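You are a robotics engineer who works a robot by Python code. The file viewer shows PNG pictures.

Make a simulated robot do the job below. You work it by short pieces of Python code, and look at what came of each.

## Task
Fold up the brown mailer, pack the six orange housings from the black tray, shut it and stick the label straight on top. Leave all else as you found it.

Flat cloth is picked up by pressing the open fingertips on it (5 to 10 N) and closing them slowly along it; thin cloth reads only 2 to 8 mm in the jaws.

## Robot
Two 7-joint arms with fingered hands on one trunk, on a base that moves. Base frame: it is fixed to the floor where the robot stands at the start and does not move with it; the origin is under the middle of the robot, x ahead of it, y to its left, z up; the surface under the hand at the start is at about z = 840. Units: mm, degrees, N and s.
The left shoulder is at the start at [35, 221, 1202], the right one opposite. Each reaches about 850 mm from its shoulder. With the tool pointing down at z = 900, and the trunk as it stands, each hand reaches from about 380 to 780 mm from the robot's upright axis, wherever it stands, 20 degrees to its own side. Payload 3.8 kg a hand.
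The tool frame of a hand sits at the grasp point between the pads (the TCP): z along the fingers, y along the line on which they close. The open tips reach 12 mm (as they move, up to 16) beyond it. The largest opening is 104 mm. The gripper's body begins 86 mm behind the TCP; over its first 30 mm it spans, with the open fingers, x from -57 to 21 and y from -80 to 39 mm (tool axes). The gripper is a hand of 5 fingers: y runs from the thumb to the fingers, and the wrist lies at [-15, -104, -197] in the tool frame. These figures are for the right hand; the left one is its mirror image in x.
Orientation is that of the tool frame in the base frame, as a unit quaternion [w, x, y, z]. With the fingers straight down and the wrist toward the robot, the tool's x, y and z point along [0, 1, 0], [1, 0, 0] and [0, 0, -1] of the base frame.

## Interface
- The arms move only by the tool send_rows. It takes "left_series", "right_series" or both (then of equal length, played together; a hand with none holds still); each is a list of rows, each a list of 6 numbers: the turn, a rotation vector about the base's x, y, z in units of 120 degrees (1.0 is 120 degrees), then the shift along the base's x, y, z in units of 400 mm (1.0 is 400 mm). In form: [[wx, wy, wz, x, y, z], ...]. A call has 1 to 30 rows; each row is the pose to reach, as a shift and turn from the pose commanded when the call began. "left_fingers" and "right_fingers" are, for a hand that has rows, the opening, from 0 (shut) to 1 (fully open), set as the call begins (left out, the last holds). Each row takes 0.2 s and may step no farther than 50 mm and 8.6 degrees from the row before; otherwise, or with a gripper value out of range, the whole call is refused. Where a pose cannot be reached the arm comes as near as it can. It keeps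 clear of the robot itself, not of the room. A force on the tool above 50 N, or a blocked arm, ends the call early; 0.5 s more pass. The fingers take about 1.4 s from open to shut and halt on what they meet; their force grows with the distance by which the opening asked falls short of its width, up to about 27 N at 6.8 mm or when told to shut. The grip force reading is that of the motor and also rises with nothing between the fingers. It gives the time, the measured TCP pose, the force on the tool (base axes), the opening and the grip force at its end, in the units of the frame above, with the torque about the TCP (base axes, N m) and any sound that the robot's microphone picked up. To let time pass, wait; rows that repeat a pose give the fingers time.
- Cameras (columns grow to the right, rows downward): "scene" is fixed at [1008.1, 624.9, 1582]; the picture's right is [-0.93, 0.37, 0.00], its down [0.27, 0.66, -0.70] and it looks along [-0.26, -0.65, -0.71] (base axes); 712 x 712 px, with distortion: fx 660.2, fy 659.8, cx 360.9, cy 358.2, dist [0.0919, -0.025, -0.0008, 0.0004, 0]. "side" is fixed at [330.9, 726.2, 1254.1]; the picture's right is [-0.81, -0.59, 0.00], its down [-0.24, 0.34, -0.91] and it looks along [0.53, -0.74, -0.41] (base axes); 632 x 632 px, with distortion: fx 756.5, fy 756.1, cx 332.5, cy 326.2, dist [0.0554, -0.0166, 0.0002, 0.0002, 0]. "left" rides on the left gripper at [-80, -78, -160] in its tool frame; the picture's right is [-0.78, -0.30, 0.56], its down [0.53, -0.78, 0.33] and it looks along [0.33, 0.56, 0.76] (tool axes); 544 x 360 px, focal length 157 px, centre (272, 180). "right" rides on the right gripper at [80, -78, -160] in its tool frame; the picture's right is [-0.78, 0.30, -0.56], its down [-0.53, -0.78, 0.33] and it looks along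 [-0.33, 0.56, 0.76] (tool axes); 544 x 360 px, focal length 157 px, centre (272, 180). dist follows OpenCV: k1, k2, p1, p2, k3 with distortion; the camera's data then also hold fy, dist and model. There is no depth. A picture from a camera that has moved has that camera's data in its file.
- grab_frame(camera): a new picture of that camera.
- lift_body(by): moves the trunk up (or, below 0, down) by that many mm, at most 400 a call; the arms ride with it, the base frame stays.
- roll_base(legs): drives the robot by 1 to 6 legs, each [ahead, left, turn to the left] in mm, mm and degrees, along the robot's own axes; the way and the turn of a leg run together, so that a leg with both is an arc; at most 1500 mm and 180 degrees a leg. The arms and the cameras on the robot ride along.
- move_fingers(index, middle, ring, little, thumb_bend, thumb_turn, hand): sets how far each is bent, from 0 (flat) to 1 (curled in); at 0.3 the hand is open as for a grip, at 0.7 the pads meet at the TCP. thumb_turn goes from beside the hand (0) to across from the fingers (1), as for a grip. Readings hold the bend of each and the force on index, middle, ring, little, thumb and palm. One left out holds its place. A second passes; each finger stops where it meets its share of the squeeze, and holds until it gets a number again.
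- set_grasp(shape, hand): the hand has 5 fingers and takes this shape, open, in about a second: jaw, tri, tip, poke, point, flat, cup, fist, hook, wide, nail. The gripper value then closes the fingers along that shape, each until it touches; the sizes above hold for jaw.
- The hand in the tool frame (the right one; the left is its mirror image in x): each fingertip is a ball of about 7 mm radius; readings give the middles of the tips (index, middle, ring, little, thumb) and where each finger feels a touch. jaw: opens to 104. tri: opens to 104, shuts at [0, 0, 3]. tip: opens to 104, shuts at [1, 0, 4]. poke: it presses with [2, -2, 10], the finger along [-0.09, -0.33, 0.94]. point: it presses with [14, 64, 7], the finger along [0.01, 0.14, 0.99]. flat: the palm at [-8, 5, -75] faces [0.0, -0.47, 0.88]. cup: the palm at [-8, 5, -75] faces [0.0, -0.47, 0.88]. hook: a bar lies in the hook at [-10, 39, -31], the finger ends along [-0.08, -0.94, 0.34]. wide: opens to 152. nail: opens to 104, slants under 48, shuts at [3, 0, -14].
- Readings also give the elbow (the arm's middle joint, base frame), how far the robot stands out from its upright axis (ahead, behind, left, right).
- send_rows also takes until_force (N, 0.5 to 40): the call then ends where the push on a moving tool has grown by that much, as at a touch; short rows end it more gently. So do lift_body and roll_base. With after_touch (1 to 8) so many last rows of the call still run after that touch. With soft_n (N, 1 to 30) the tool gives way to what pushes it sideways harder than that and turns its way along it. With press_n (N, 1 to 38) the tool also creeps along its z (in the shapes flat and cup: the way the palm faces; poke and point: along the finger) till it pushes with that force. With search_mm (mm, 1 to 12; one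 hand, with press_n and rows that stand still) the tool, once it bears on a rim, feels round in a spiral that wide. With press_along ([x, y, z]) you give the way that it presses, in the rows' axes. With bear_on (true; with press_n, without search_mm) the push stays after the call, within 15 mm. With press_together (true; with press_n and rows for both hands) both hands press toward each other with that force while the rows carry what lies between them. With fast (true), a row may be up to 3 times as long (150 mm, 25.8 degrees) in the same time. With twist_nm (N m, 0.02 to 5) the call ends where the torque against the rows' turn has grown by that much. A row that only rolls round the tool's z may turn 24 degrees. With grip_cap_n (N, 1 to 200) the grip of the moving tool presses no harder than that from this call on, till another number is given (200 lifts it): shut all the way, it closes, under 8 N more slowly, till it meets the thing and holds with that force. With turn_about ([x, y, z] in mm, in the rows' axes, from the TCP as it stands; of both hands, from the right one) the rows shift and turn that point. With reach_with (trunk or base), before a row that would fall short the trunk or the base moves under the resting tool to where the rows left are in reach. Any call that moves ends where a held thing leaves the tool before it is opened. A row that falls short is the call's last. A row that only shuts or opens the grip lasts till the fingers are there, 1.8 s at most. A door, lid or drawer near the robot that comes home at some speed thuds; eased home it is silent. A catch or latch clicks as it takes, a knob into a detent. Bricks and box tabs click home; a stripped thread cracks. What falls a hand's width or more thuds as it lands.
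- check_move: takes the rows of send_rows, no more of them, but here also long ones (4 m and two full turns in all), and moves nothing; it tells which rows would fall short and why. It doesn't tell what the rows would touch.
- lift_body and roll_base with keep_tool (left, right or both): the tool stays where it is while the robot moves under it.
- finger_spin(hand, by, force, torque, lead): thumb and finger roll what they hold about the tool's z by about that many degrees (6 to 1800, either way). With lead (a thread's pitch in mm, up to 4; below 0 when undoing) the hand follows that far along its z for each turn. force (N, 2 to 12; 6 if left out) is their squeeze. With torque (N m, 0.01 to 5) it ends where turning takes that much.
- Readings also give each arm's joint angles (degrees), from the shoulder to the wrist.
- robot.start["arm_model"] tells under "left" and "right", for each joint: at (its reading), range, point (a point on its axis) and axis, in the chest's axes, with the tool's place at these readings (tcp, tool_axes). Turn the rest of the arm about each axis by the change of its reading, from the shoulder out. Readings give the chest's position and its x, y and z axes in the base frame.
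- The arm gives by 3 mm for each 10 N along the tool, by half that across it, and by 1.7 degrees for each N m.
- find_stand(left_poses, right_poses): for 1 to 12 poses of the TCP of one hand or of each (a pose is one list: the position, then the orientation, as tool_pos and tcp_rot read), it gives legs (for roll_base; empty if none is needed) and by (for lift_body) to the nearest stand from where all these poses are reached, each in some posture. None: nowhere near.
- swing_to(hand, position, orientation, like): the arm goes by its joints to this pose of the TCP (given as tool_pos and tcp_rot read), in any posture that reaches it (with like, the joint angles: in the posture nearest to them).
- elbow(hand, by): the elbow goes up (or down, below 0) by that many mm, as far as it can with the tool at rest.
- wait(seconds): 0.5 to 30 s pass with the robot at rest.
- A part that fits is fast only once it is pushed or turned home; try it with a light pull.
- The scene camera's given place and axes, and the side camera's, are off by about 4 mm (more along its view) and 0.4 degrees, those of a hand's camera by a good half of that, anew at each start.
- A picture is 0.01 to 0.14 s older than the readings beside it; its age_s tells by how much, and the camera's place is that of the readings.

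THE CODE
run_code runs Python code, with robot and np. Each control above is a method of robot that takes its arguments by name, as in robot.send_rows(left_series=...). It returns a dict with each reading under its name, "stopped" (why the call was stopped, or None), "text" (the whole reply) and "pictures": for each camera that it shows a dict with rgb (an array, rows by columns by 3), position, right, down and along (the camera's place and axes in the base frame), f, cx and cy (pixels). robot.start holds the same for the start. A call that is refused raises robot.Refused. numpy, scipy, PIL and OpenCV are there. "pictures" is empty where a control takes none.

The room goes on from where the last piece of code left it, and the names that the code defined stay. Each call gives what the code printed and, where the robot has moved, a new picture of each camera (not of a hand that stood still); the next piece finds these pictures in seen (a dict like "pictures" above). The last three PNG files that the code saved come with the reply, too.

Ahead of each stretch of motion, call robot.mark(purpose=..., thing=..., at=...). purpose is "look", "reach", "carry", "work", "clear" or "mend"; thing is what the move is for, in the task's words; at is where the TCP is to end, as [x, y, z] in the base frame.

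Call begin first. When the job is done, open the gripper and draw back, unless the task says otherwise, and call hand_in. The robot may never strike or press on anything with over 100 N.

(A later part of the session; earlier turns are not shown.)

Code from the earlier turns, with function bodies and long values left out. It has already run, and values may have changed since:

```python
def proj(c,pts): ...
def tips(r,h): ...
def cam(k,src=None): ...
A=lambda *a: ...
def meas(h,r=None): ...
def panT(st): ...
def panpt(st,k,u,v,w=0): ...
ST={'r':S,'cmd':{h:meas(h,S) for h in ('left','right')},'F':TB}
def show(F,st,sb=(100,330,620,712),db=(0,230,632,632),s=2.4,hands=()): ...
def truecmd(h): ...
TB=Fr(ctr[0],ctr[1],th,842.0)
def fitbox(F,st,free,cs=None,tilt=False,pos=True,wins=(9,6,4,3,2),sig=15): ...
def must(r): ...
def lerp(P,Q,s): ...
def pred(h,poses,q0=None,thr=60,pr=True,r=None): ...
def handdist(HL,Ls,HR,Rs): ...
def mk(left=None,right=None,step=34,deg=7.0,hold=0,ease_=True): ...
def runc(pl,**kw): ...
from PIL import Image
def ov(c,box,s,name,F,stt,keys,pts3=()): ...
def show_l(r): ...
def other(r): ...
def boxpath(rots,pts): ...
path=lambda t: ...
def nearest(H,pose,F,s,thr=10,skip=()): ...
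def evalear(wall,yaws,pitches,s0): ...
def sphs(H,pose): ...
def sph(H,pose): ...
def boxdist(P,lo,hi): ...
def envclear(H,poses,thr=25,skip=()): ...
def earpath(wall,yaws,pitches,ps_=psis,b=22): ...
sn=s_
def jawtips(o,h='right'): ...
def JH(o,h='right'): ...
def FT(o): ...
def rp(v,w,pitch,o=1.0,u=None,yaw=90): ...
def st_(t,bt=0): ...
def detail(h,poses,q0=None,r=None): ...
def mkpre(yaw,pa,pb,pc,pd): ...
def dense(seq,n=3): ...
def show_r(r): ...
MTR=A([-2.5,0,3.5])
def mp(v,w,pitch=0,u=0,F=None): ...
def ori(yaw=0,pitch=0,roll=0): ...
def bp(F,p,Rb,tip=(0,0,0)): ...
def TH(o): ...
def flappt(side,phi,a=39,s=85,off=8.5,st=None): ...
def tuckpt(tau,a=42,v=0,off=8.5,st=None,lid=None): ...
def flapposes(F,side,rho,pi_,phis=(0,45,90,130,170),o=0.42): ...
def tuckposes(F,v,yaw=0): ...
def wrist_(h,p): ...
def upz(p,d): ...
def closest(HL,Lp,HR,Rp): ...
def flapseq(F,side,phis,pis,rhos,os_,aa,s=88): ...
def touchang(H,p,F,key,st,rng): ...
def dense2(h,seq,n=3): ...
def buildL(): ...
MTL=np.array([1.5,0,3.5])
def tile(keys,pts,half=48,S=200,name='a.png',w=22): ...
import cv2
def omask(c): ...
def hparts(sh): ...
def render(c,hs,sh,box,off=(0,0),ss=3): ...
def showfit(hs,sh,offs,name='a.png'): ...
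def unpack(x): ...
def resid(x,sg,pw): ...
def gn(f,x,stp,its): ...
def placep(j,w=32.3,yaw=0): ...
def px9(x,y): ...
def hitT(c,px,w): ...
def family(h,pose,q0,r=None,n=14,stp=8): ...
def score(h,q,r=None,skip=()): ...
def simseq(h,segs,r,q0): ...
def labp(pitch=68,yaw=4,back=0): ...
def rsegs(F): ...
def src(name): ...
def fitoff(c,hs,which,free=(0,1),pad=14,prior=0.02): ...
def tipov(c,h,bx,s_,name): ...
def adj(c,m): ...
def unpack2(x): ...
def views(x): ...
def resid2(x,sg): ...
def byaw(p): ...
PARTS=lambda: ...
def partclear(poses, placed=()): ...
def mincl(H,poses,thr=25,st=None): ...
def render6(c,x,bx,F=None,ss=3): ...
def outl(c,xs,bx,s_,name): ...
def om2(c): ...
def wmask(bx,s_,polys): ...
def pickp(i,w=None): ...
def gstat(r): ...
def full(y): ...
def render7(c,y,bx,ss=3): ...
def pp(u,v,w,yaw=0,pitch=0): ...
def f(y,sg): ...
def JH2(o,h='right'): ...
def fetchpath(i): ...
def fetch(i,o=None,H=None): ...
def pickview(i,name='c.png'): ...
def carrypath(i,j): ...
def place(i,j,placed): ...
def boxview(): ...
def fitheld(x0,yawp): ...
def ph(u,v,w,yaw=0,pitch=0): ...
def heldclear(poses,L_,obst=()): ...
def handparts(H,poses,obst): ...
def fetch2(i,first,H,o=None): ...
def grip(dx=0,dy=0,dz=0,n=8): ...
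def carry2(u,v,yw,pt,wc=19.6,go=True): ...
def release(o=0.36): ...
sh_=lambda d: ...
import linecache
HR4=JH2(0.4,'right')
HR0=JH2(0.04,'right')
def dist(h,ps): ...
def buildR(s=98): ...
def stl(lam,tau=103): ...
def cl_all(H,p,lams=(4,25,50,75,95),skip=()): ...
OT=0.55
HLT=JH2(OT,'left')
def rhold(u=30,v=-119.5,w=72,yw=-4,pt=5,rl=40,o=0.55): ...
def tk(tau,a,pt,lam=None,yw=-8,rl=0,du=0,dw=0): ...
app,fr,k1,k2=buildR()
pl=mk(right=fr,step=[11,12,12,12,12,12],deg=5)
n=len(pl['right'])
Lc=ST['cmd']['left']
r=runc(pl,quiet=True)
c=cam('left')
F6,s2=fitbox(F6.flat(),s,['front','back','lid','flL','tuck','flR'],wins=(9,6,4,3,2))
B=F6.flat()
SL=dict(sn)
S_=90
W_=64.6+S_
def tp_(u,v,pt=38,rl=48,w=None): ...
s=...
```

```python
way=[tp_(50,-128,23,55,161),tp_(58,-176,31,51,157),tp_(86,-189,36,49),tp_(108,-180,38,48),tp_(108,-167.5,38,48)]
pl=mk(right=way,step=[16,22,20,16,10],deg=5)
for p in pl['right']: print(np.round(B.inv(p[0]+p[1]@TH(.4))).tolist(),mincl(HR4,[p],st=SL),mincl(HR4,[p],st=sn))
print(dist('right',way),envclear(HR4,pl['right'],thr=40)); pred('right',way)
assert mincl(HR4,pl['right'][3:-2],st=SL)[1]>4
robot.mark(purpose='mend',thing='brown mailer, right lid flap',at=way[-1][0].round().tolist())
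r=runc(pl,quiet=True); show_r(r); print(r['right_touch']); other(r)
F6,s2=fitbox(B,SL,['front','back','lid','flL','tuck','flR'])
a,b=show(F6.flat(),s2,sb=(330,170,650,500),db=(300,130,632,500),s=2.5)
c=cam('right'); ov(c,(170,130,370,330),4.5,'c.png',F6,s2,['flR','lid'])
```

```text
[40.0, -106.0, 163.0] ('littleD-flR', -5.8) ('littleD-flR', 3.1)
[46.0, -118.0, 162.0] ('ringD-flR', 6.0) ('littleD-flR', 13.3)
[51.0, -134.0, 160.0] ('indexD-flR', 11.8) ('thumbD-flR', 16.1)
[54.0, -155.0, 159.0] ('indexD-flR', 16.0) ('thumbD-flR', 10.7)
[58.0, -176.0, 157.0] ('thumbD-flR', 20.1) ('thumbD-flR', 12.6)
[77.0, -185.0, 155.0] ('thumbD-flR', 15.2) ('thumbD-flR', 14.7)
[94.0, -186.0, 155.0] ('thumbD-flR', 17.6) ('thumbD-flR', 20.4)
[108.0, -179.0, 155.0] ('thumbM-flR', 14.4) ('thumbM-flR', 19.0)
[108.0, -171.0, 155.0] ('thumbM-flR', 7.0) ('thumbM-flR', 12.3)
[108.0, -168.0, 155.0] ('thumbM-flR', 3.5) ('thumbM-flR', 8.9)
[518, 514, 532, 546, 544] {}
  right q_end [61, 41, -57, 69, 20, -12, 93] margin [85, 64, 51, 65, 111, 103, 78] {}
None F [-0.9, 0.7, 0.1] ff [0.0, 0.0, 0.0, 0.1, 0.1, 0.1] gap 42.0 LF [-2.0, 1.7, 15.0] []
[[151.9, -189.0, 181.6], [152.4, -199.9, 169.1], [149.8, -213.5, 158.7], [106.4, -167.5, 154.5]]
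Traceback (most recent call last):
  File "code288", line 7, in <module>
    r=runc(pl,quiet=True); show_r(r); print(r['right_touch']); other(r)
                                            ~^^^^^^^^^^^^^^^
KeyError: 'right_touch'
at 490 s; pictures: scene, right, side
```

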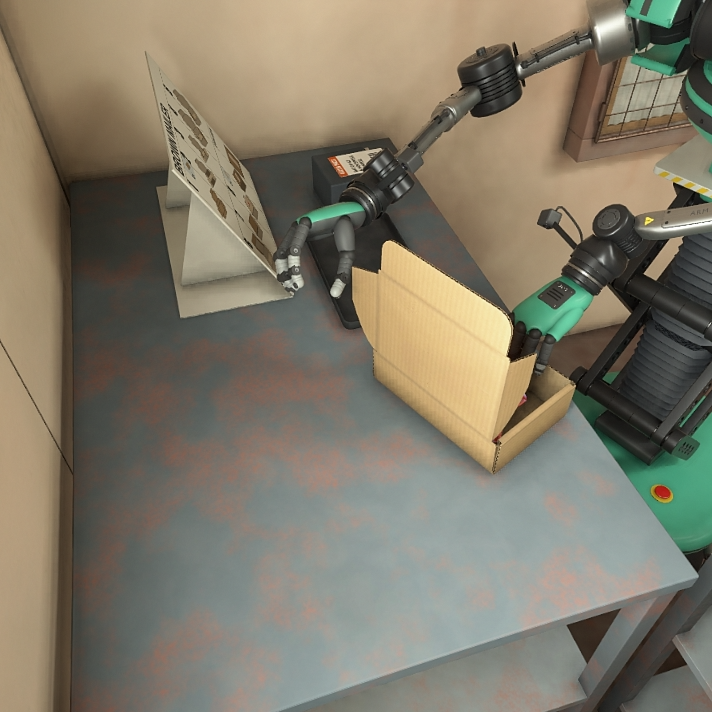

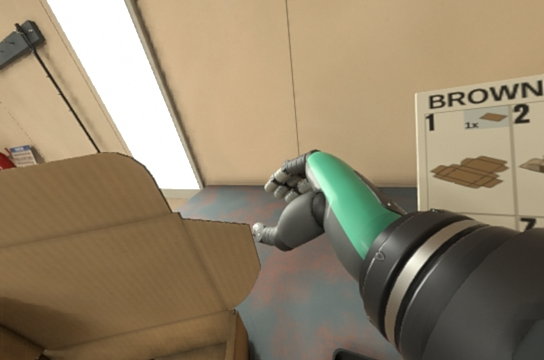

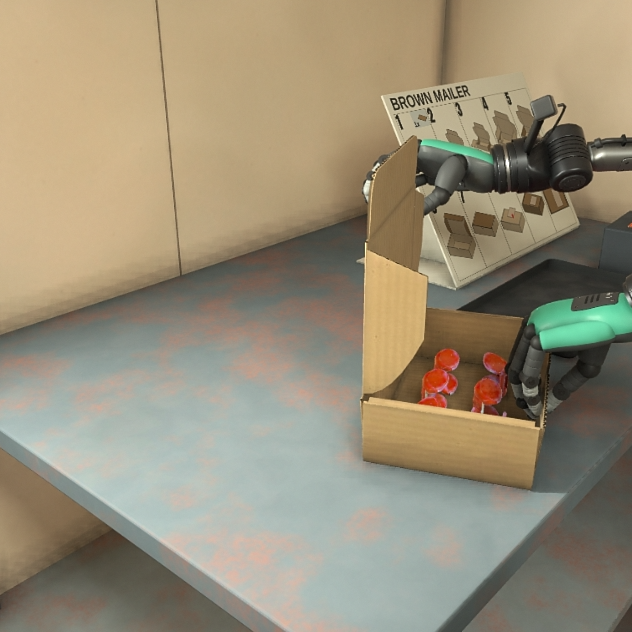

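```python
F6,s2=fitbox(B,SL,['front','back','lid','flL','tuck','flR'])
B=F6.flat(); sn.update(s2)
c=cam('right'); ov(c,(190,170,340,320),6,'c.png',B,sn,['flR','lid'])
n_,P_,r_=sph(HR4,meas('right'))
t=[i for i,x in enumerate(n_) if str(x).startswith('thumb')]
c=cam('scene'); bx=(310,200,410,330); im=np.array(Image.fromarray(c['rgb']).crop(bx).resize((800,1040),Image.BICUBIC))
for i in t:
    q=(np.array(proj(c,P_[i:i+1]))[0]-bx[:2]+.5)*8; cv2.circle(im,tuple(q.round().astype(int).tolist()),int(r_[i]*660/np.linalg.norm(P_[i]-A(c['position']))*8),(0,255,0),1)
Image.fromarray(im).save('a.png')
print(np.round(B.inv(P_[t]),0).tolist(),r_[t]); print(flappt('R',sn['flR'],a=54,s=90,off=0,st=sn))
```

```text
Fr6([623.9, 83.7, 842.0, 19.2, 0.0, 0.0]) {'front': 86.5, 'back': 85.0, 'lid': 5.4, 'flL': 89.5, 'tuck': -0.1, 'flR': 1.5} med 0.44 n 462
[[45.0, -223.0, 208.0], [48.0, -219.0, 204.0], [51.0, -214.0, 199.0], [54.0, -209.0, 195.0], [57.0, -205.0, 190.0], [60.0, -200.0, 186.0], [63.0, -195.0, 181.0], [67.0, -191.0, 177.0], [70.0, -186.0, 172.0], [70.0, -186.0, 172.0], [73.0, -183.0, 170.0], [77.0, -181.0, 167.0], [81.0, -178.0, 165.0], [85.0, -176.0, 162.0], [89.0, -173.0, 160.0], [89.0, -173.0, 160.0], [95.0, -172.0, 158.0], [101.0, -170.0, 156.0], [106.0, -168.0, 154.0]] [14.   13.62 15.75 15.38 15.   14.62 14.25 11.38 11.    9.5   9.4   9.3   9.2   9.1   9.    8.5   8.33  8.17  8.  ]
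[  80.1  -161.48  154.64]
at 490 s; pictures: c.png, a.png
```

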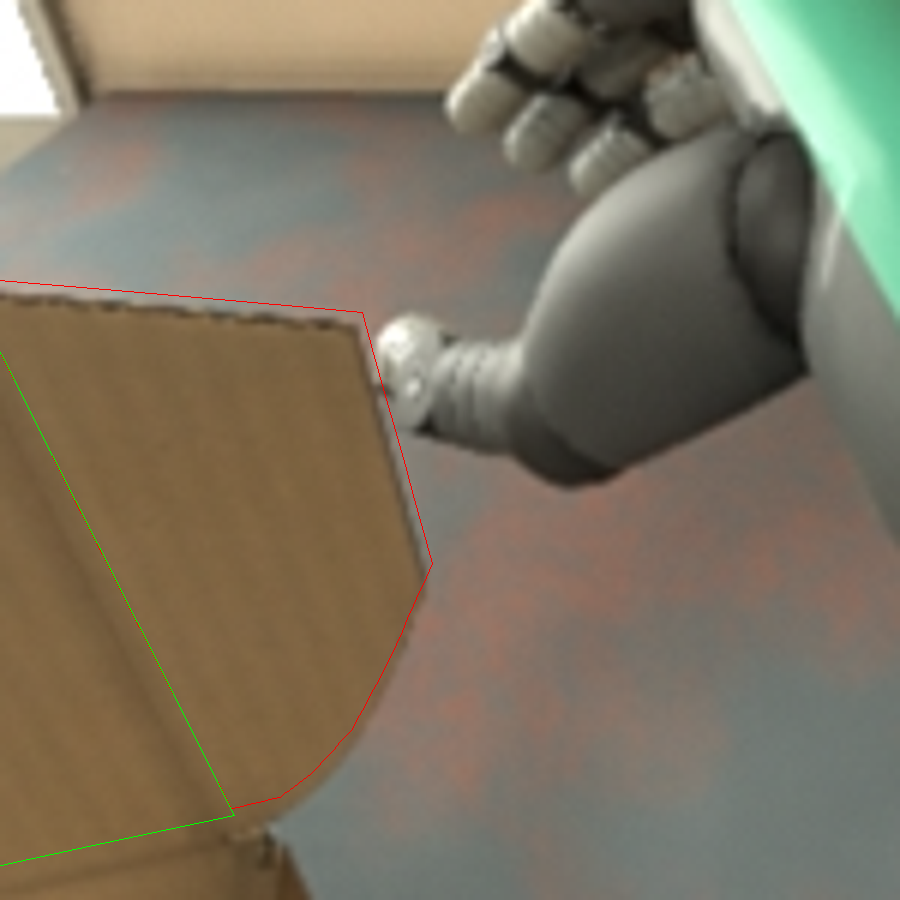

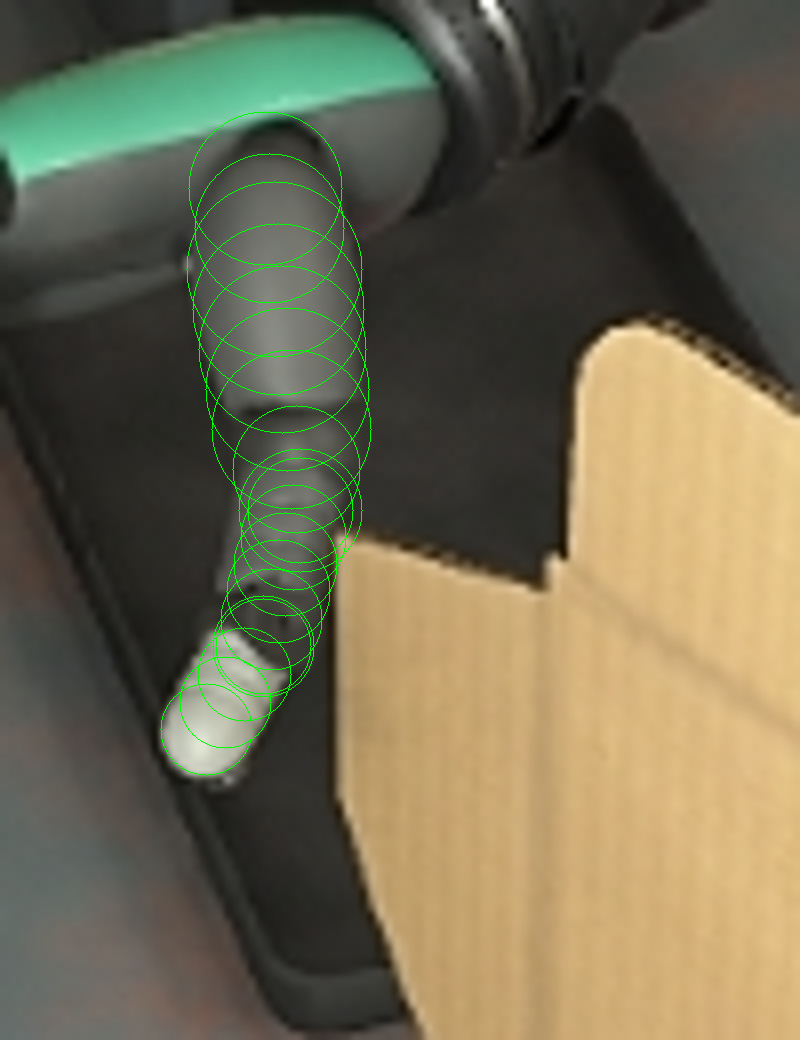

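```python
SL=dict(sn); SL.update(flR=0,tuck=0)
fr=flapseq(B,'R',[50,75,100,125],[35,30,25,21],[52,55,56,56],[0.4]*4,[40,39.5,39,39],s=90)
way=[tp_(103,-159.5),tp_(92,-154.5),tp_(76,-147.5,37,50)]+fr
pl=mk(right=way,step=[7,9,11,12,12,12,12],deg=5)
for p in pl['right']: print(np.round(B.inv(p[0]+p[1]@TH(.4))).tolist(),touchang(HR4,p,B,'flR',SL,range(0,180,3)),end='; ')
robot.mark(purpose='work',thing='brown mailer, right lid flap',at=way[-1][0].round().tolist())
r=runc(pl,quiet=True); print(); show_r(r); print(r.get('right_touch')); other(r)
s=dict(sn); s['flR']=125
F6,s2=fitbox(B,s,['lid','flL','tuck','flR'],tilt=True,wins=(14,9,6,4,3,2))
a,b=show(F6,s2,sb=(330,170,650,500),db=(300,130,632,500),s=2.5)
c=cam('right'); ov(c,(170,130,370,330),4.5,'c.png',F6,s2,['flR','lid'])
```

```text
[107.0, -165.0, 155.0] 0; [104.0, -161.0, 155.0] 9; [97.0, -157.0, 155.0] 18; [89.0, -153.0, 155.0] 27; [80.0, -149.0, 155.0] 39; [69.0, -145.0, 155.0] 0; [59.0, -141.0, 155.0] 0; [51.0, -133.0, 154.0] 0; [45.0, -124.0, 154.0] 0; [43.0, -114.0, 154.0] 0; [43.0, -104.0, 154.0] 3; [44.0, -96.0, 154.0] 0; [45.0, -92.0, 154.0] 0; 
None F [0.6, -2.1, -1.5] ff [0.0, 0.0, 0.1, 0.0, 1.5, 0.0] gap 43.7 LF [2.4, 2.5, 12.5] []
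[[99.0, -104.8, 169.8], [99.4, -113.7, 155.8], [97.8, -126.1, 143.9], [43.3, -91.0, 152.8]]
[None, None, None, None, [4.2, -36.4, 11.8]]
['clock: 493.5']
Fr6([626.7, 89.1, 844.6, 22.1, -0.2, 0.2]) {'lid': 6.2, 'flL': 89.4, 'tuck': -1.2, 'flR': 114.5} med 0.45 n 462
at 493 s; pictures: scene, right, side, a.png, b.png, c.png
```

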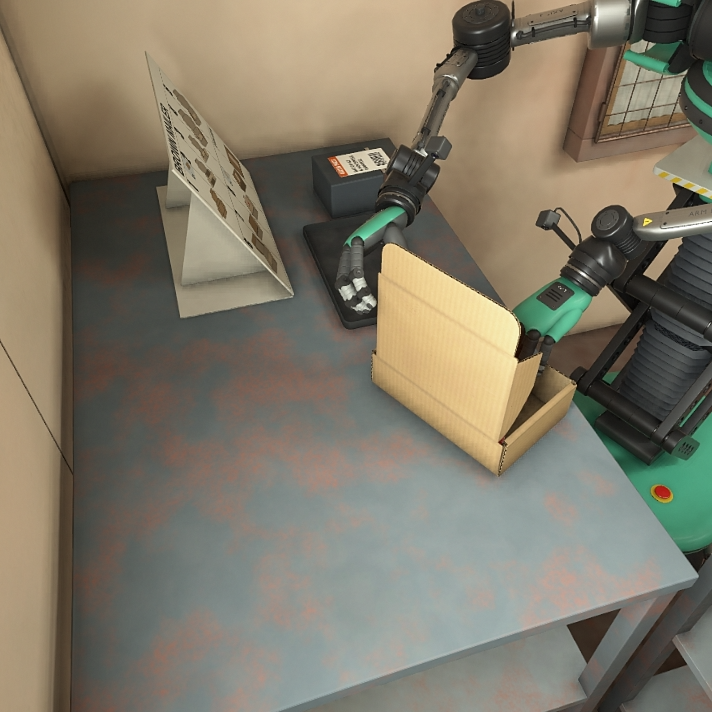

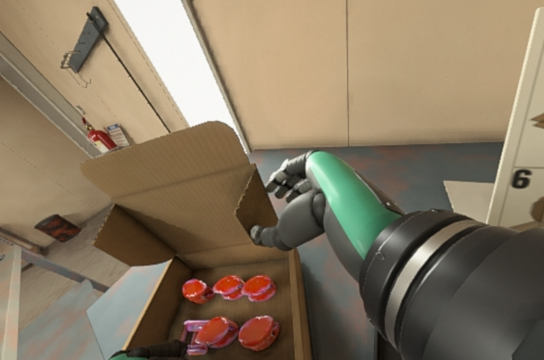

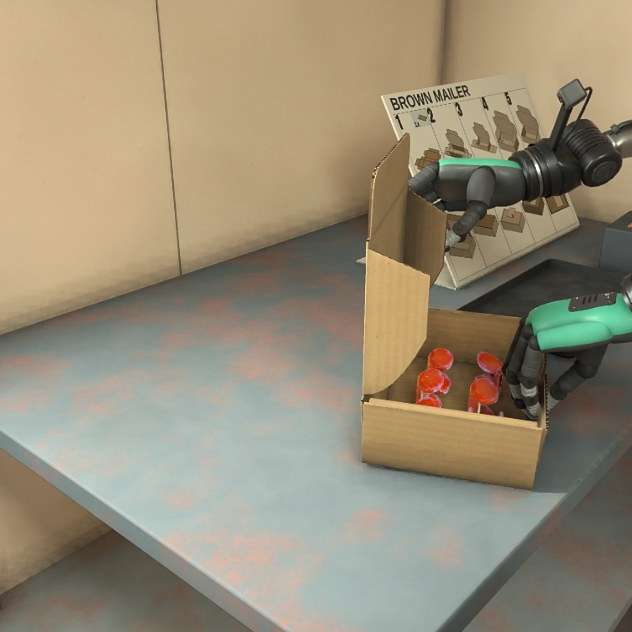

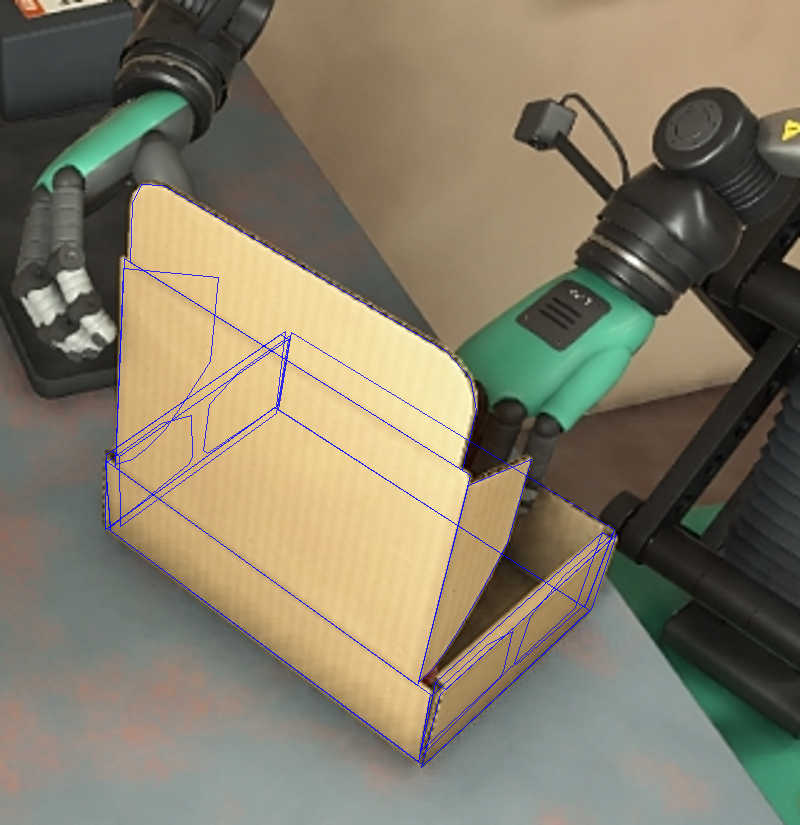

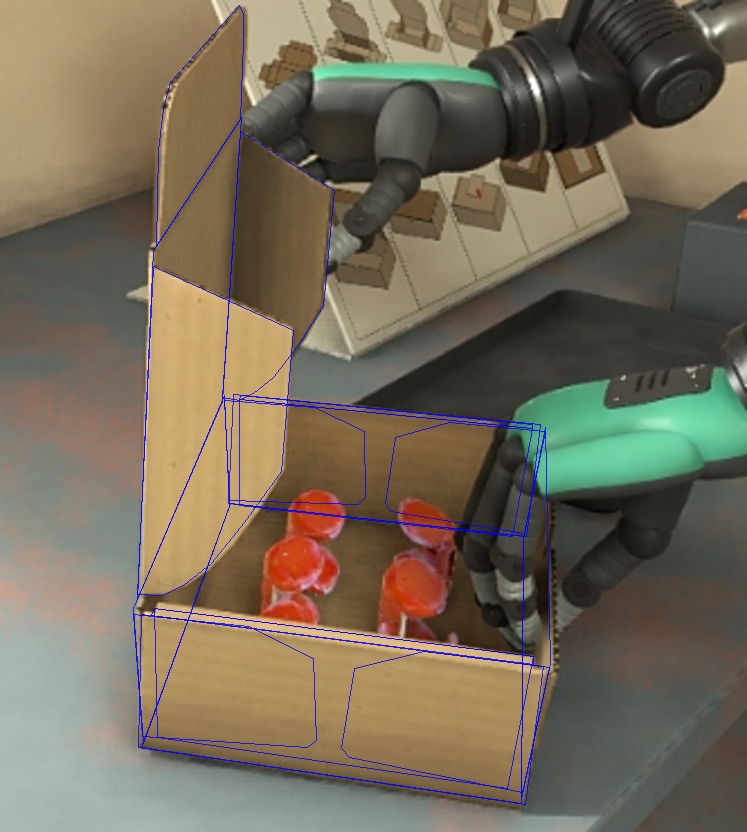

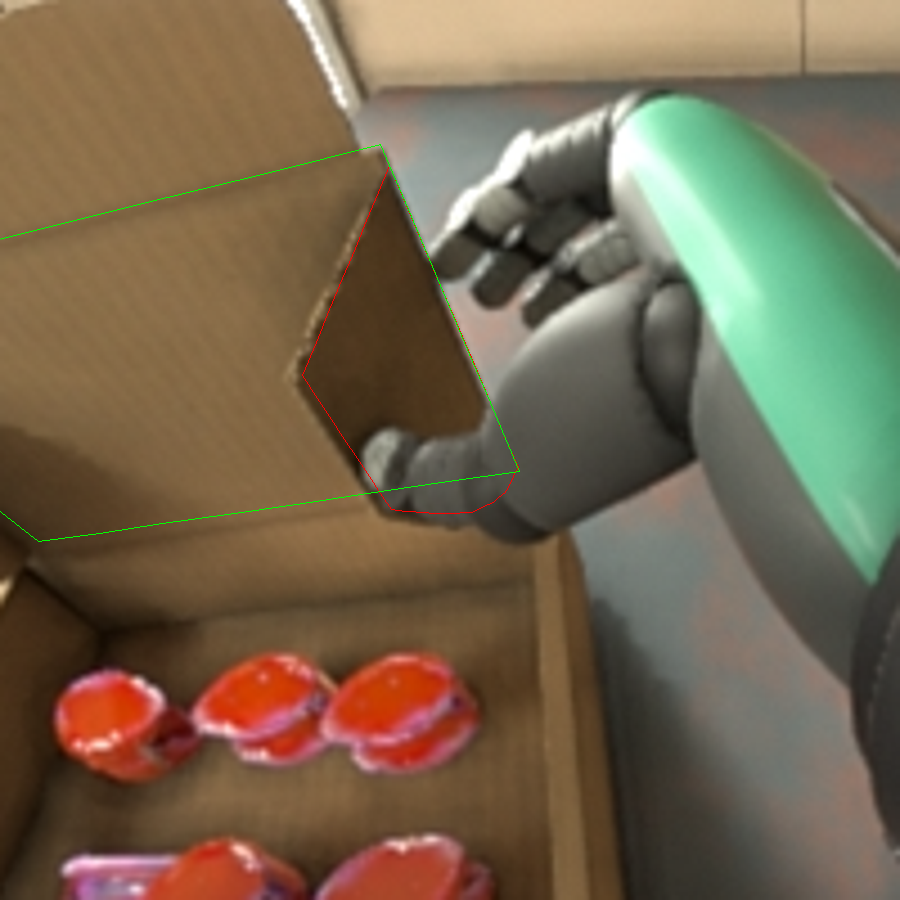

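```python
F6b,s3=fitbox(F6,s2,['front','back','lid','flL','tuck','flR'],tilt=True,wins=(4,3,2))
Ff,s4=fitbox(F6.flat(),s2,['front','back','lid','flL','tuck','flR'],wins=(4,3,2))
for F_,s_ in ((F6b,s3),(Ff,s4)):
    T=np.array([F_.inv(p) for p in tips(ST['r'],'right')]); print(np.round(T,1).tolist())
    R_,t_=panT(s_)['flR']; q=R_.T@(T[4]-t_); print('thumb on flap: s',q[0]-140.5,'a',-q[1]-107.5,'off',q[2])
    R_,t_=panT(s_)['lid']; print('fingers vs lid',np.round([(R_.T@(x-t_)) -[140.5,0,0] for x in T[:4]],1).tolist())
    print(np.round([F_.inv(p) for p in tips(ST['r'],'left')],1).tolist())
print(ST['r']['left_wrist_torque'],ST['r']['right_wrist_torque'],ST['r']['left_finger forces'])
```

```text
Fr6([626.8, 89.1, 844.7, 22.0, 0.0, 0.1]) {'front': 85.9, 'back': 86.3, 'lid': 4.4, 'flL': 89.8, 'tuck': -0.0, 'flR': 115.1} med 0.46 n 468
Fr6([626.2, 88.4, 842.0, 21.8, 0.0, 0.0]) {'front': 86.2, 'back': 86.1, 'lid': 4.3, 'flL': 90.2, 'tuck': 1.3, 'flR': 116.4} med 0.48 n 452
[[88.8, -113.1, 167.3], [88.8, -122.0, 153.3], [86.6, -134.4, 141.5], [83.4, -153.7, 134.7], [33.9, -96.6, 150.2]]
thumb on flap: s 86.07468137742347 a 45.935863486850394 off -9.416506654817375
fingers vs lid [[102.4, -113.1, -9.6], [88.5, -122.0, -9.4], [76.7, -134.4, -7.0], [69.9, -153.7, -3.7]]
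[[-75.0, 11.2, 29.8], [-75.1, 27.1, 31.1], [-73.6, 46.3, 34.7], [-75.2, 61.4, 47.0], [-86.1, 19.0, 29.6]]
[[90.2, -112.6, 169.8], [90.2, -121.6, 155.8], [88.0, -133.9, 143.9], [84.9, -153.2, 137.0], [35.2, -96.3, 152.8]]
thumb on flap: s 88.30597675774598 a 45.3814372317845 off -9.99428923286651
fingers vs lid [[105.0, -112.6, -10.0], [91.0, -121.6, -10.0], [79.1, -133.9, -7.7], [72.3, -153.2, -4.5]]
[[-74.2, 11.2, 32.6], [-74.4, 27.2, 34.0], [-72.9, 46.4, 37.6], [-74.6, 61.4, 49.9], [-85.4, 19.0, 32.4]]
[0.02, 0.02, -0.05] [0.0, -0.01, 0.05] [16.6, 9.6, 3.3, 0.1, 24.9, 0.0]
at 493 s; pictures: none, as the robot has not moved
```

```python
B=Ff.flat(); sn.update(s4)
k0=bp(B,[40,-86,153],ori(-1,20,56.5),TH(.4)); k1=bp(B,[48,-77.5,153],ori(0,19,57),TH(.4)); k2=bp(B,[77,-71,152],ori(0,20,55),MTR)
s=dict(sn); s['flR']=146
pl=mk(right=[k0,k1],step=8,deg=4)
print([ {k:v for k,v in nearest(HR4,p,B,s,thr=8).items() if 'thumb' not in k} for p in pl['right']])
robot.mark(purpose='work',thing='brown mailer, right lid flap',at=k2[0].round().tolist())
r=must(runc(pl,quiet=True)); show_r(r)
assert r['right_finger forces'][4]>0.6
Lc=ST['cmd']['left']; Rc=ST['cmd']['right']
Rr=[lerp(Rc,k2,t) for t in (.3,.6,.85,1,1,1,1,1,1)]
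Lr=[Lc]*5+[upz(Lc,2),upz(Lc,4.5),upz(Lc,7),upz(Lc,8)]
r=runc({'left':Lr,'right':Rr},right_fingers=0.0,grip_cap_n=15,quiet=True); show_r(r); show_l(r); other(r)
s=dict(sn); s['flR']=170
F6,s2=fitbox(B,s,['lid','flL','tuck'],tilt=True,wins=(9,6,4,3,2))
a,b=show(F6,s2,sb=(330,170,650,500),db=(300,130,632,500),s=2.5)
c=cam('right'); ov(c,(170,130,370,330),4.5,'c.png',F6,s2,['flR','lid'])
```

```text
[{'indexD-lid': 2.2, 'middleD-lid': 6.8, 'indexD-flR': 2.2, 'middleD-flR': 6.8}, {'indexD-lid': 3.9, 'middleD-lid': 4.7, 'indexD-flR': 4.7, 'middleD-flR': 4.7}, {'indexD-lid': 7.5, 'middleD-lid': 7.5, 'middleD-flR': 7.6}, {}, {}]
None F [-0.3, -2.2, 0.2] ff [0.0, 0.1, 0.0, 0.0, 1.3, 0.0] gap 42.5 LF [3.1, 2.8, 13.6] []
[[102.4, -89.1, 168.6], [102.8, -97.9, 154.4], [101.4, -110.2, 142.4], [49.2, -78.5, 153.6]]
None F [1.6, -1.0, 0.9] ff [1.2, 4.1, 0.1, 1.4, 5.9, 0.0] gap 15.2 LF [0.1, 0.6, 1.8] []
[[85.5, -70.4, 161.1], [84.9, -78.8, 146.8], [88.2, -92.8, 137.3], [65.2, -69.0, 152.6]]
None F [0.1, 0.6, 1.8] ff [9.2, 3.6, 0.9, 0.0, 13.3, 0.1] gap 0.6 []
[[-76.9, 14.7, 33.3], [-76.4, 31.1, 34.5], [-75.9, 46.8, 37.9], [-89.5, 20.7, 33.4]]
['clock: 497.3']
Traceback (most recent call last):
  File "code292", line 14, in <module>
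    F6,s2=fitbox(B,s,['lid','flL','tuck'],tilt=True,wins=(9,6,4,3,2))
          ~~~~~~^^^^^^^^^^^^^^^^^^^^^^^^^^^^^^^^^^^^^^^^^^^^^^^^^^^^^
  File "code6", line 31, in cam
    return corr(c,CORR[k],k)
  File "code6", line 7, in corr
    c=dict(c); R=R_(c)
                 ~~^^^
TypeError: 'numpy.ndarray' object is not callable
at 497 s; pictures: scene, right, side
```

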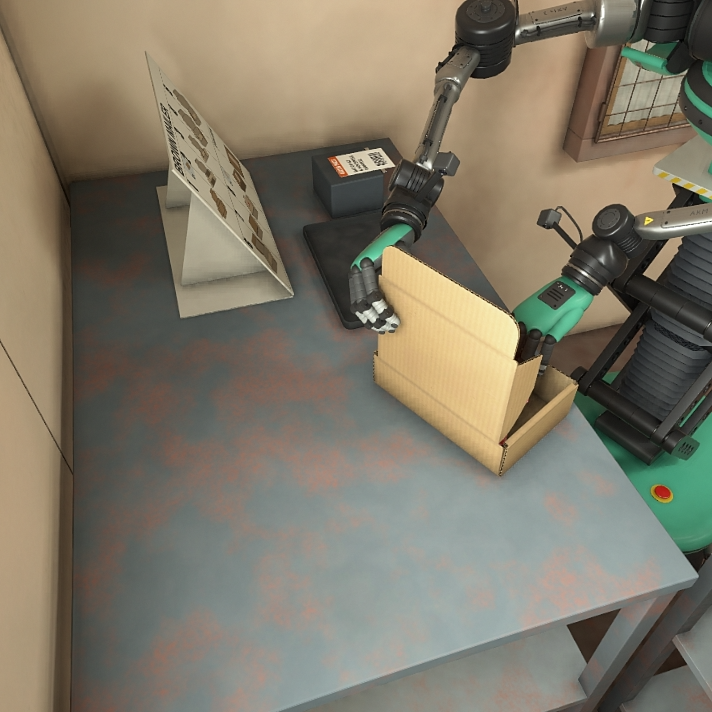

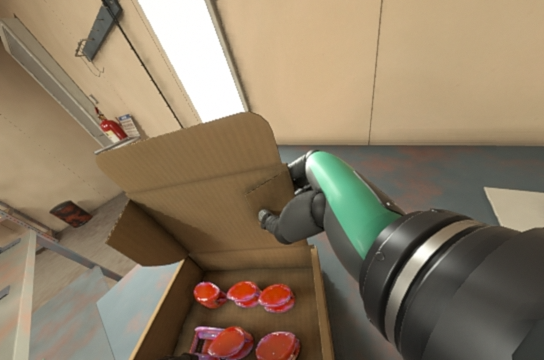

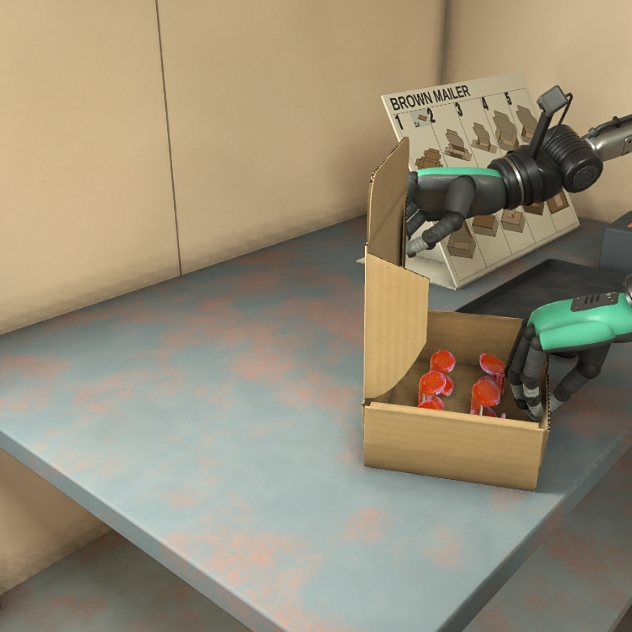

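```python
import re
def fixdefs():
    names=set()
    for nm in [k for k in linecache.cache if str(k).startswith('code')]:
        for l in linecache.getlines(nm):
            m=re.match(r'def (\w+)\(',l)
            if m: names.add(m.group(1))
    return [n for n in sorted(names) if n in globals() and not callable(globals()[n])]
print(fixdefs()); print(src('R_'))
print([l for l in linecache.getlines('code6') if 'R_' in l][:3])
```

```text
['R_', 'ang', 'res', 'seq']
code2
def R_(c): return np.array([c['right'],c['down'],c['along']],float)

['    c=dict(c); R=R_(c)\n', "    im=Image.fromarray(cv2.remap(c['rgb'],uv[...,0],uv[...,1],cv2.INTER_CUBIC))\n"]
at 497 s; pictures: none, as the robot has not moved
```

```python
def R_(c): return np.array([c['right'],c['down'],c['along']],float)
s=dict(sn); s['flR']=170
F6,s2=fitbox(B,s,['front','back','lid','flL','tuck'],tilt=True,wins=(9,6,4,3,2))
Ff,s4=fitbox(F6.flat(),s2,['front','back','lid','flL','tuck'],wins=(4,3,2))
a,b=show(Ff,s4,sb=(330,170,650,500),db=(300,130,632,500),s=2.5)
c=cam('right'); ov(c,(190,150,350,310),5.5,'c.png',Ff,s4,['flR','lid'])
print(np.round([Ff.inv(p) for p in tips(ST['r'],'right')],1).tolist()); print(np.round([Ff.inv(p) for p in tips(ST['r'],'left')],1).tolist())
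print(panpt(s4,'lid',140.5+88,-70,0))
```

```text
Fr6([623.0, 88.9, 843.6, 21.8, 2.1, 0.2]) {'front': 85.6, 'back': 86.6, 'lid': 5.3, 'flL': 89.7, 'tuck': 1.3} med 0.45 n 437
Fr6([623.7, 88.9, 842.0, 21.7, 0.0, 0.0]) {'front': 85.8, 'back': 85.4, 'lid': 4.4, 'flL': 89.7, 'tuck': 1.7} med 0.48 n 433
[[87.8, -71.6, 161.1], [87.2, -80.0, 146.8], [90.5, -94.0, 137.3], [85.9, -111.8, 131.1], [67.5, -70.3, 152.6]]
[[-74.8, 13.1, 33.3], [-74.4, 29.5, 34.5], [-73.9, 45.3, 37.9], [-74.3, 60.4, 49.0], [-87.4, 19.1, 33.4]]
[ 81.85 -70.   152.7 ]
at 497 s; pictures: a.png, b.png, c.png
```

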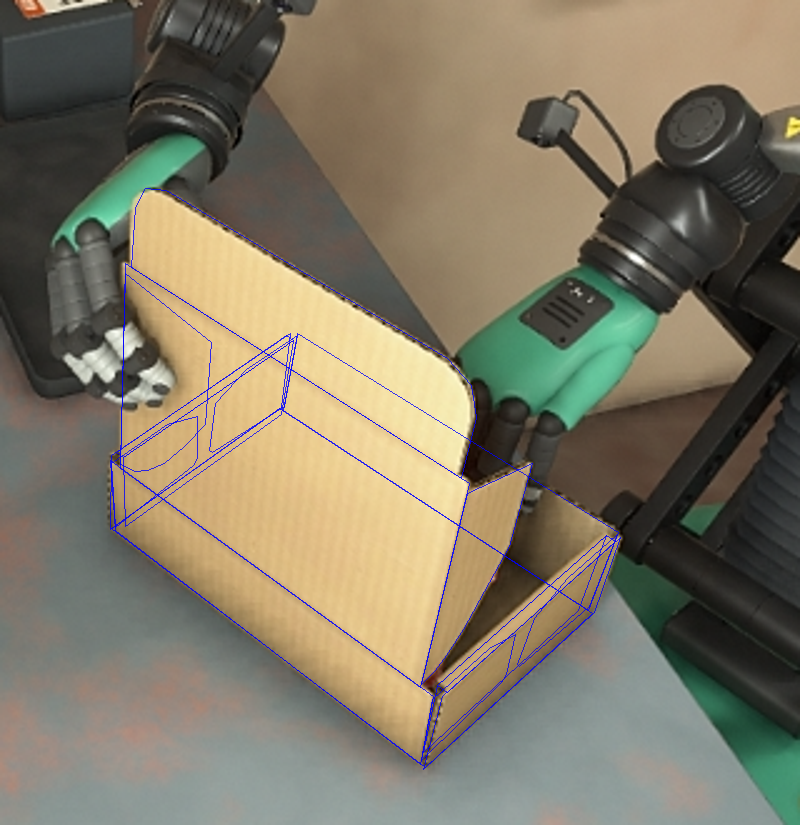

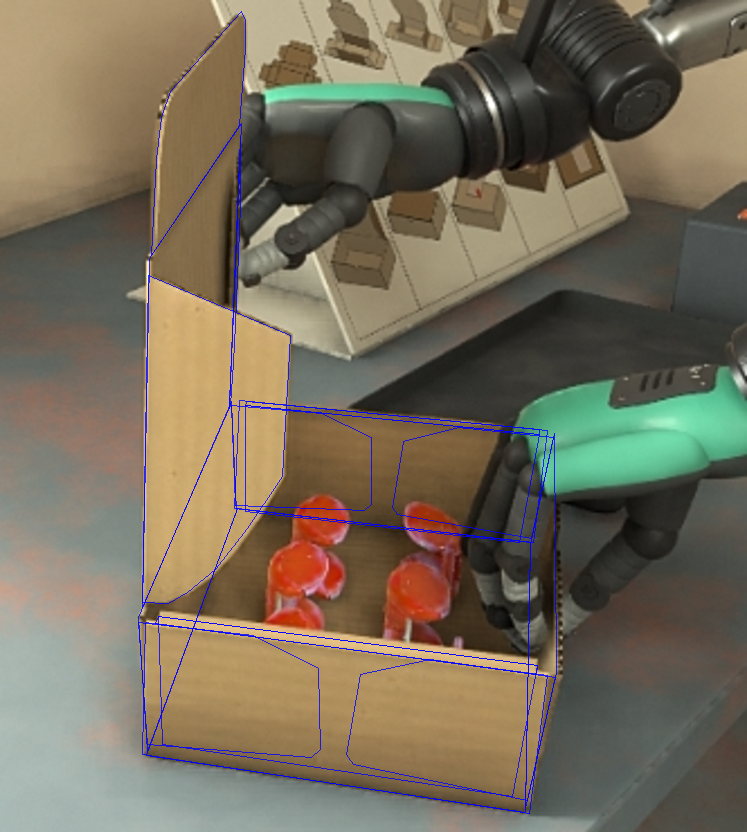

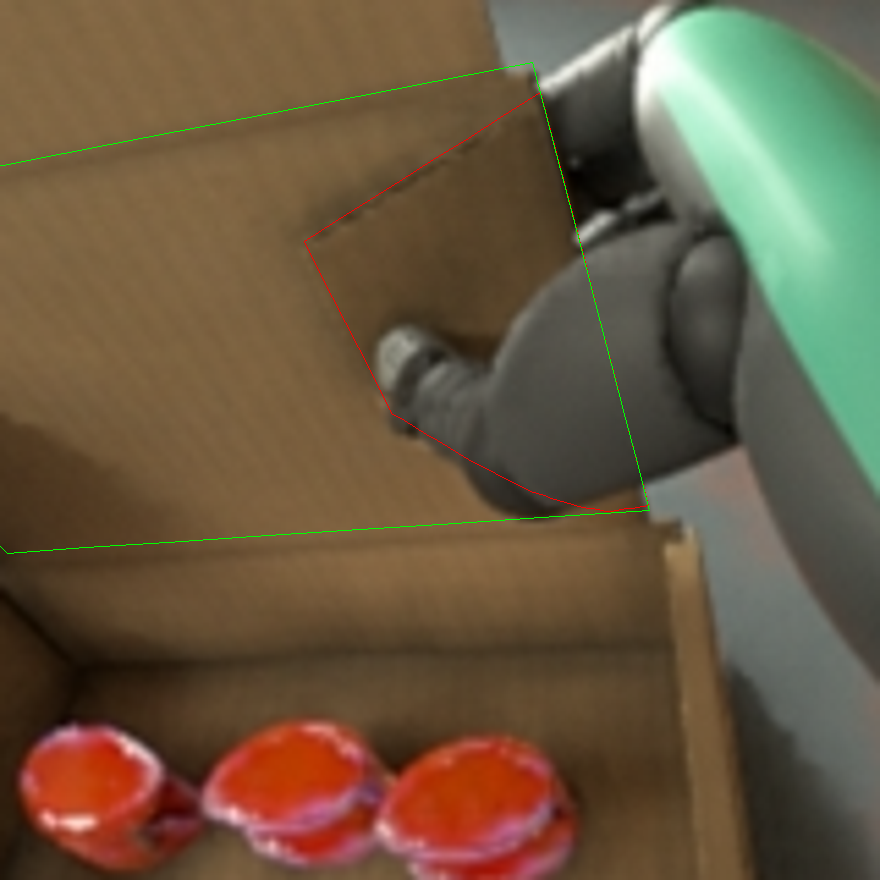

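```python
B=Ff.flat(); sn.update(s4); sn['flR']=170
SL=dict(sn); SL['tuck']=0
truecmd('left'); truecmd('right')
vt=10; YL=-12
def tq(u,w,pt,rl=-6,v=None,yw=None): return bp(B,[u,vt if v is None else v,w],ori(YL if yw is None else yw,pt,rl),TH(OT))
Lc=ST['cmd']['left']; print(B.inv(Lc[0]),byaw(Lc), panpt(SL,'tuck',289.5,0,0),panpt(SL,'tuck',346.5,0,0))
upw=[upz(Lc,20),bp(B,[-80,21,95],ori(-8,14,-1),MTL),tq(-68,180,30,-5,18),tq(-10,268,41,-8,14),tq(62,292,45,-8),tq(100,289,45,-8),tq(108,277,45,-8)]
pl=mk(left=upw,step=[14,26,40,42,36,22,12],deg=7)
print(len(pl['left']),[mincl(HLT,[p],st=SL)[1] for p in pl['left']])
print(handdist(HLT,pl['left'],HR0,[ST['cmd']['right']]*len(pl['left'])))
def tk(tau,a,pt,lam=None,rl=-6,yw=None): return bp(B,tuckpt(tau,a=a,v=vt,lid=lam),ori(YL if yw is None else yw,pt,rl),TH(OT))
sw=[tq(103,268.5,45,-8),tq(90,264,45,-8),tq(74,257,45,-8),tq(56,242,44,-8),tk(80,37,41,rl=-8),tk(101,36,37,rl=-8)]
for p in sw:
    t=next(a for a in range(130,-5,-1) if min([v for k,v in nearest(HLT,p,B,dict(SL,tuck=a),thr=3).items() if k.endswith('tuck')]+[3])<=0)
    print(np.round(B.inv(p[0]+p[1]@TH(OT))).tolist(),t,nearest(HLT,p,B,dict(SL,tuck=t+1),thr=3))
print(dist('left',upw+sw),handdist(HLT,sw,HR0,[ST['cmd']['right']]*len(sw))); pred('left',upw+sw)
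print(nearest(HR0,meas('right'),B,dict(SL,tuck=103),thr=14))
```

```text
[-80.8   17.36  37.23] -8.099898267187038 [ 82.04   0.   213.7 ] [ 82.21   0.   270.7 ]
15 [25, 25, 25, 25, 25, 25, 25, 25, 25, 25, 25, 11.5, 15.3, 9.6, 7.4]
[107, 105, 103, 98, 91, 89, 97, 112, 117, 105, 93, 85, 81, 76, 73]
[103.0, 10.0, 268.0] 3 {'thumbM-tuck': 0.6, 'thumbD-tuck': 1.3}
[90.0, 10.0, 264.0] 18 {'thumbM-tuck': 0.3, 'thumbD-tuck': 2.1}
[74.0, 10.0, 257.0] 35 {'thumbM-tuck': 0.2, 'thumbD-tuck': 1.3}
[56.0, 10.0, 242.0] 59 {'thumbM-tuck': 0.6, 'thumbD-tuck': 1.1}
[47.0, 10.0, 229.0] 80 {'thumbD-tuck': 0.2}
[45.0, 10.0, 215.0] 101 {'thumbD-tuck': 0.2}
[451, 429, 417, 445, 505, 539, 546, 542, 530, 515, 501, 498, 503] [69, 68, 68, 69, 69, 66]
  left q_end [112, 18, -117, 83, 23, -45, 110] margin [51, 36, 24, 37, 122, 54, 58] {}
{'indexP-lid': 8.3, 'indexM-lid': 11.9, 'indexD-lid': -1.3, 'middleM-lid': 13.1, 'middleD-lid': -1.3, 'ringM-lid': 11.9, 'ringD-lid': -1.7, 'littleD-lid': -2.6, 'thumbD-lid': 2.9, 'indexP-tuck': 13.1, 'thumbP-tuck': 8.8, 'indexP-flR': 8.3, 'indexD-flR': 5.0, 'middleD-flR': 3.4, 'ringM-flR': 11.9, 'ringD-flR': 0.8, 'littleD-flR': -2.6, 'thumbD-flR': -4.0}
at 497 s; pictures: scene, side
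```

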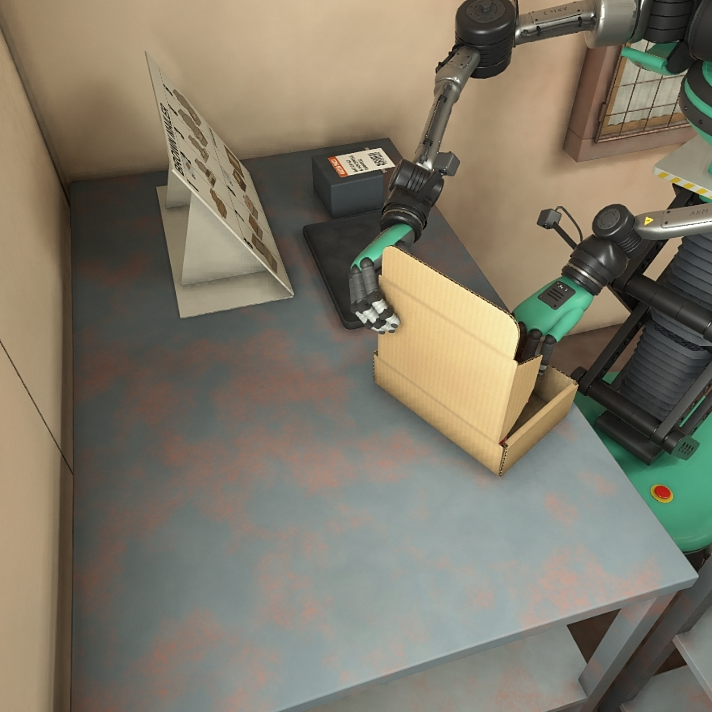

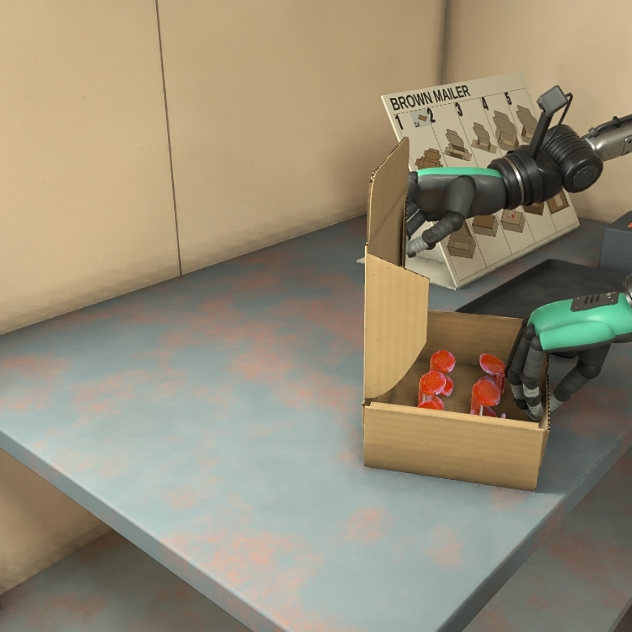

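```python
pl=mk(left=upw,step=[13,26,40,42,36,22,12],deg=7)
pl['left']=[Lc,Lc]+pl['left']
robot.mark(purpose='reach',thing='brown mailer, tuck flap of the lid',at=upw[-1][0].round().tolist())
r=runc(pl,left_fingers=OT,grip_cap_n=200,quiet=True); show_l(r); show_r(r); other(r)
Ff,s4=fitbox(B,SL,['front','back','lid','flL','tuck'],wins=(9,6,4,3,2))
a,b=show(Ff,s4,sb=(330,170,650,500),db=(300,100,632,500),s=2.5)
c=cam('left'); ov(c,(190,150,350,310),5.5,'c.png',Ff,s4,['tuck','lid'])
print(np.round([Ff.inv(p) for p in tips(ST['r'],'left')],1).tolist(),panpt(s4,'tuck',346.5,0,0))
```

```text
None F [-0.3, 1.3, 0.2] ff [0.0, 0.1, 0.0, 0.0, 0.0, 0.0] gap 56.7 []
[[159.3, 1.1, 327.4], [162.3, 18.3, 326.3], [163.8, 34.0, 326.7], [107.6, 10.7, 277.1]]
None F [1.2, -0.6, 4.0] ff [4.5, 8.8, 1.0, 1.0, 14.0, 0.0] gap 7.8 LF [-0.3, 1.3, 0.2] []
[[84.6, -70.4, 160.9], [84.8, -75.8, 148.3], [86.2, -91.2, 136.0], [67.1, -67.9, 153.1]]
['clock: 502.6']
Fr6([622.2, 91.1, 842.0, 21.1, 0.0, 0.0]) {'front': 85.6, 'back': 85.4, 'lid': 5.1, 'flL': 89.6, 'tuck': 1.0} med 0.48 n 477
[[159.9, 0.1, 327.4], [162.7, 17.3, 326.3], [164.0, 33.1, 326.7], [160.1, 51.7, 333.8], [108.1, 9.2, 277.1]] [ 78.8    0.   270.67]
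at 503 s; pictures: scene, right, left, side, a.png, b.png, c.png
```

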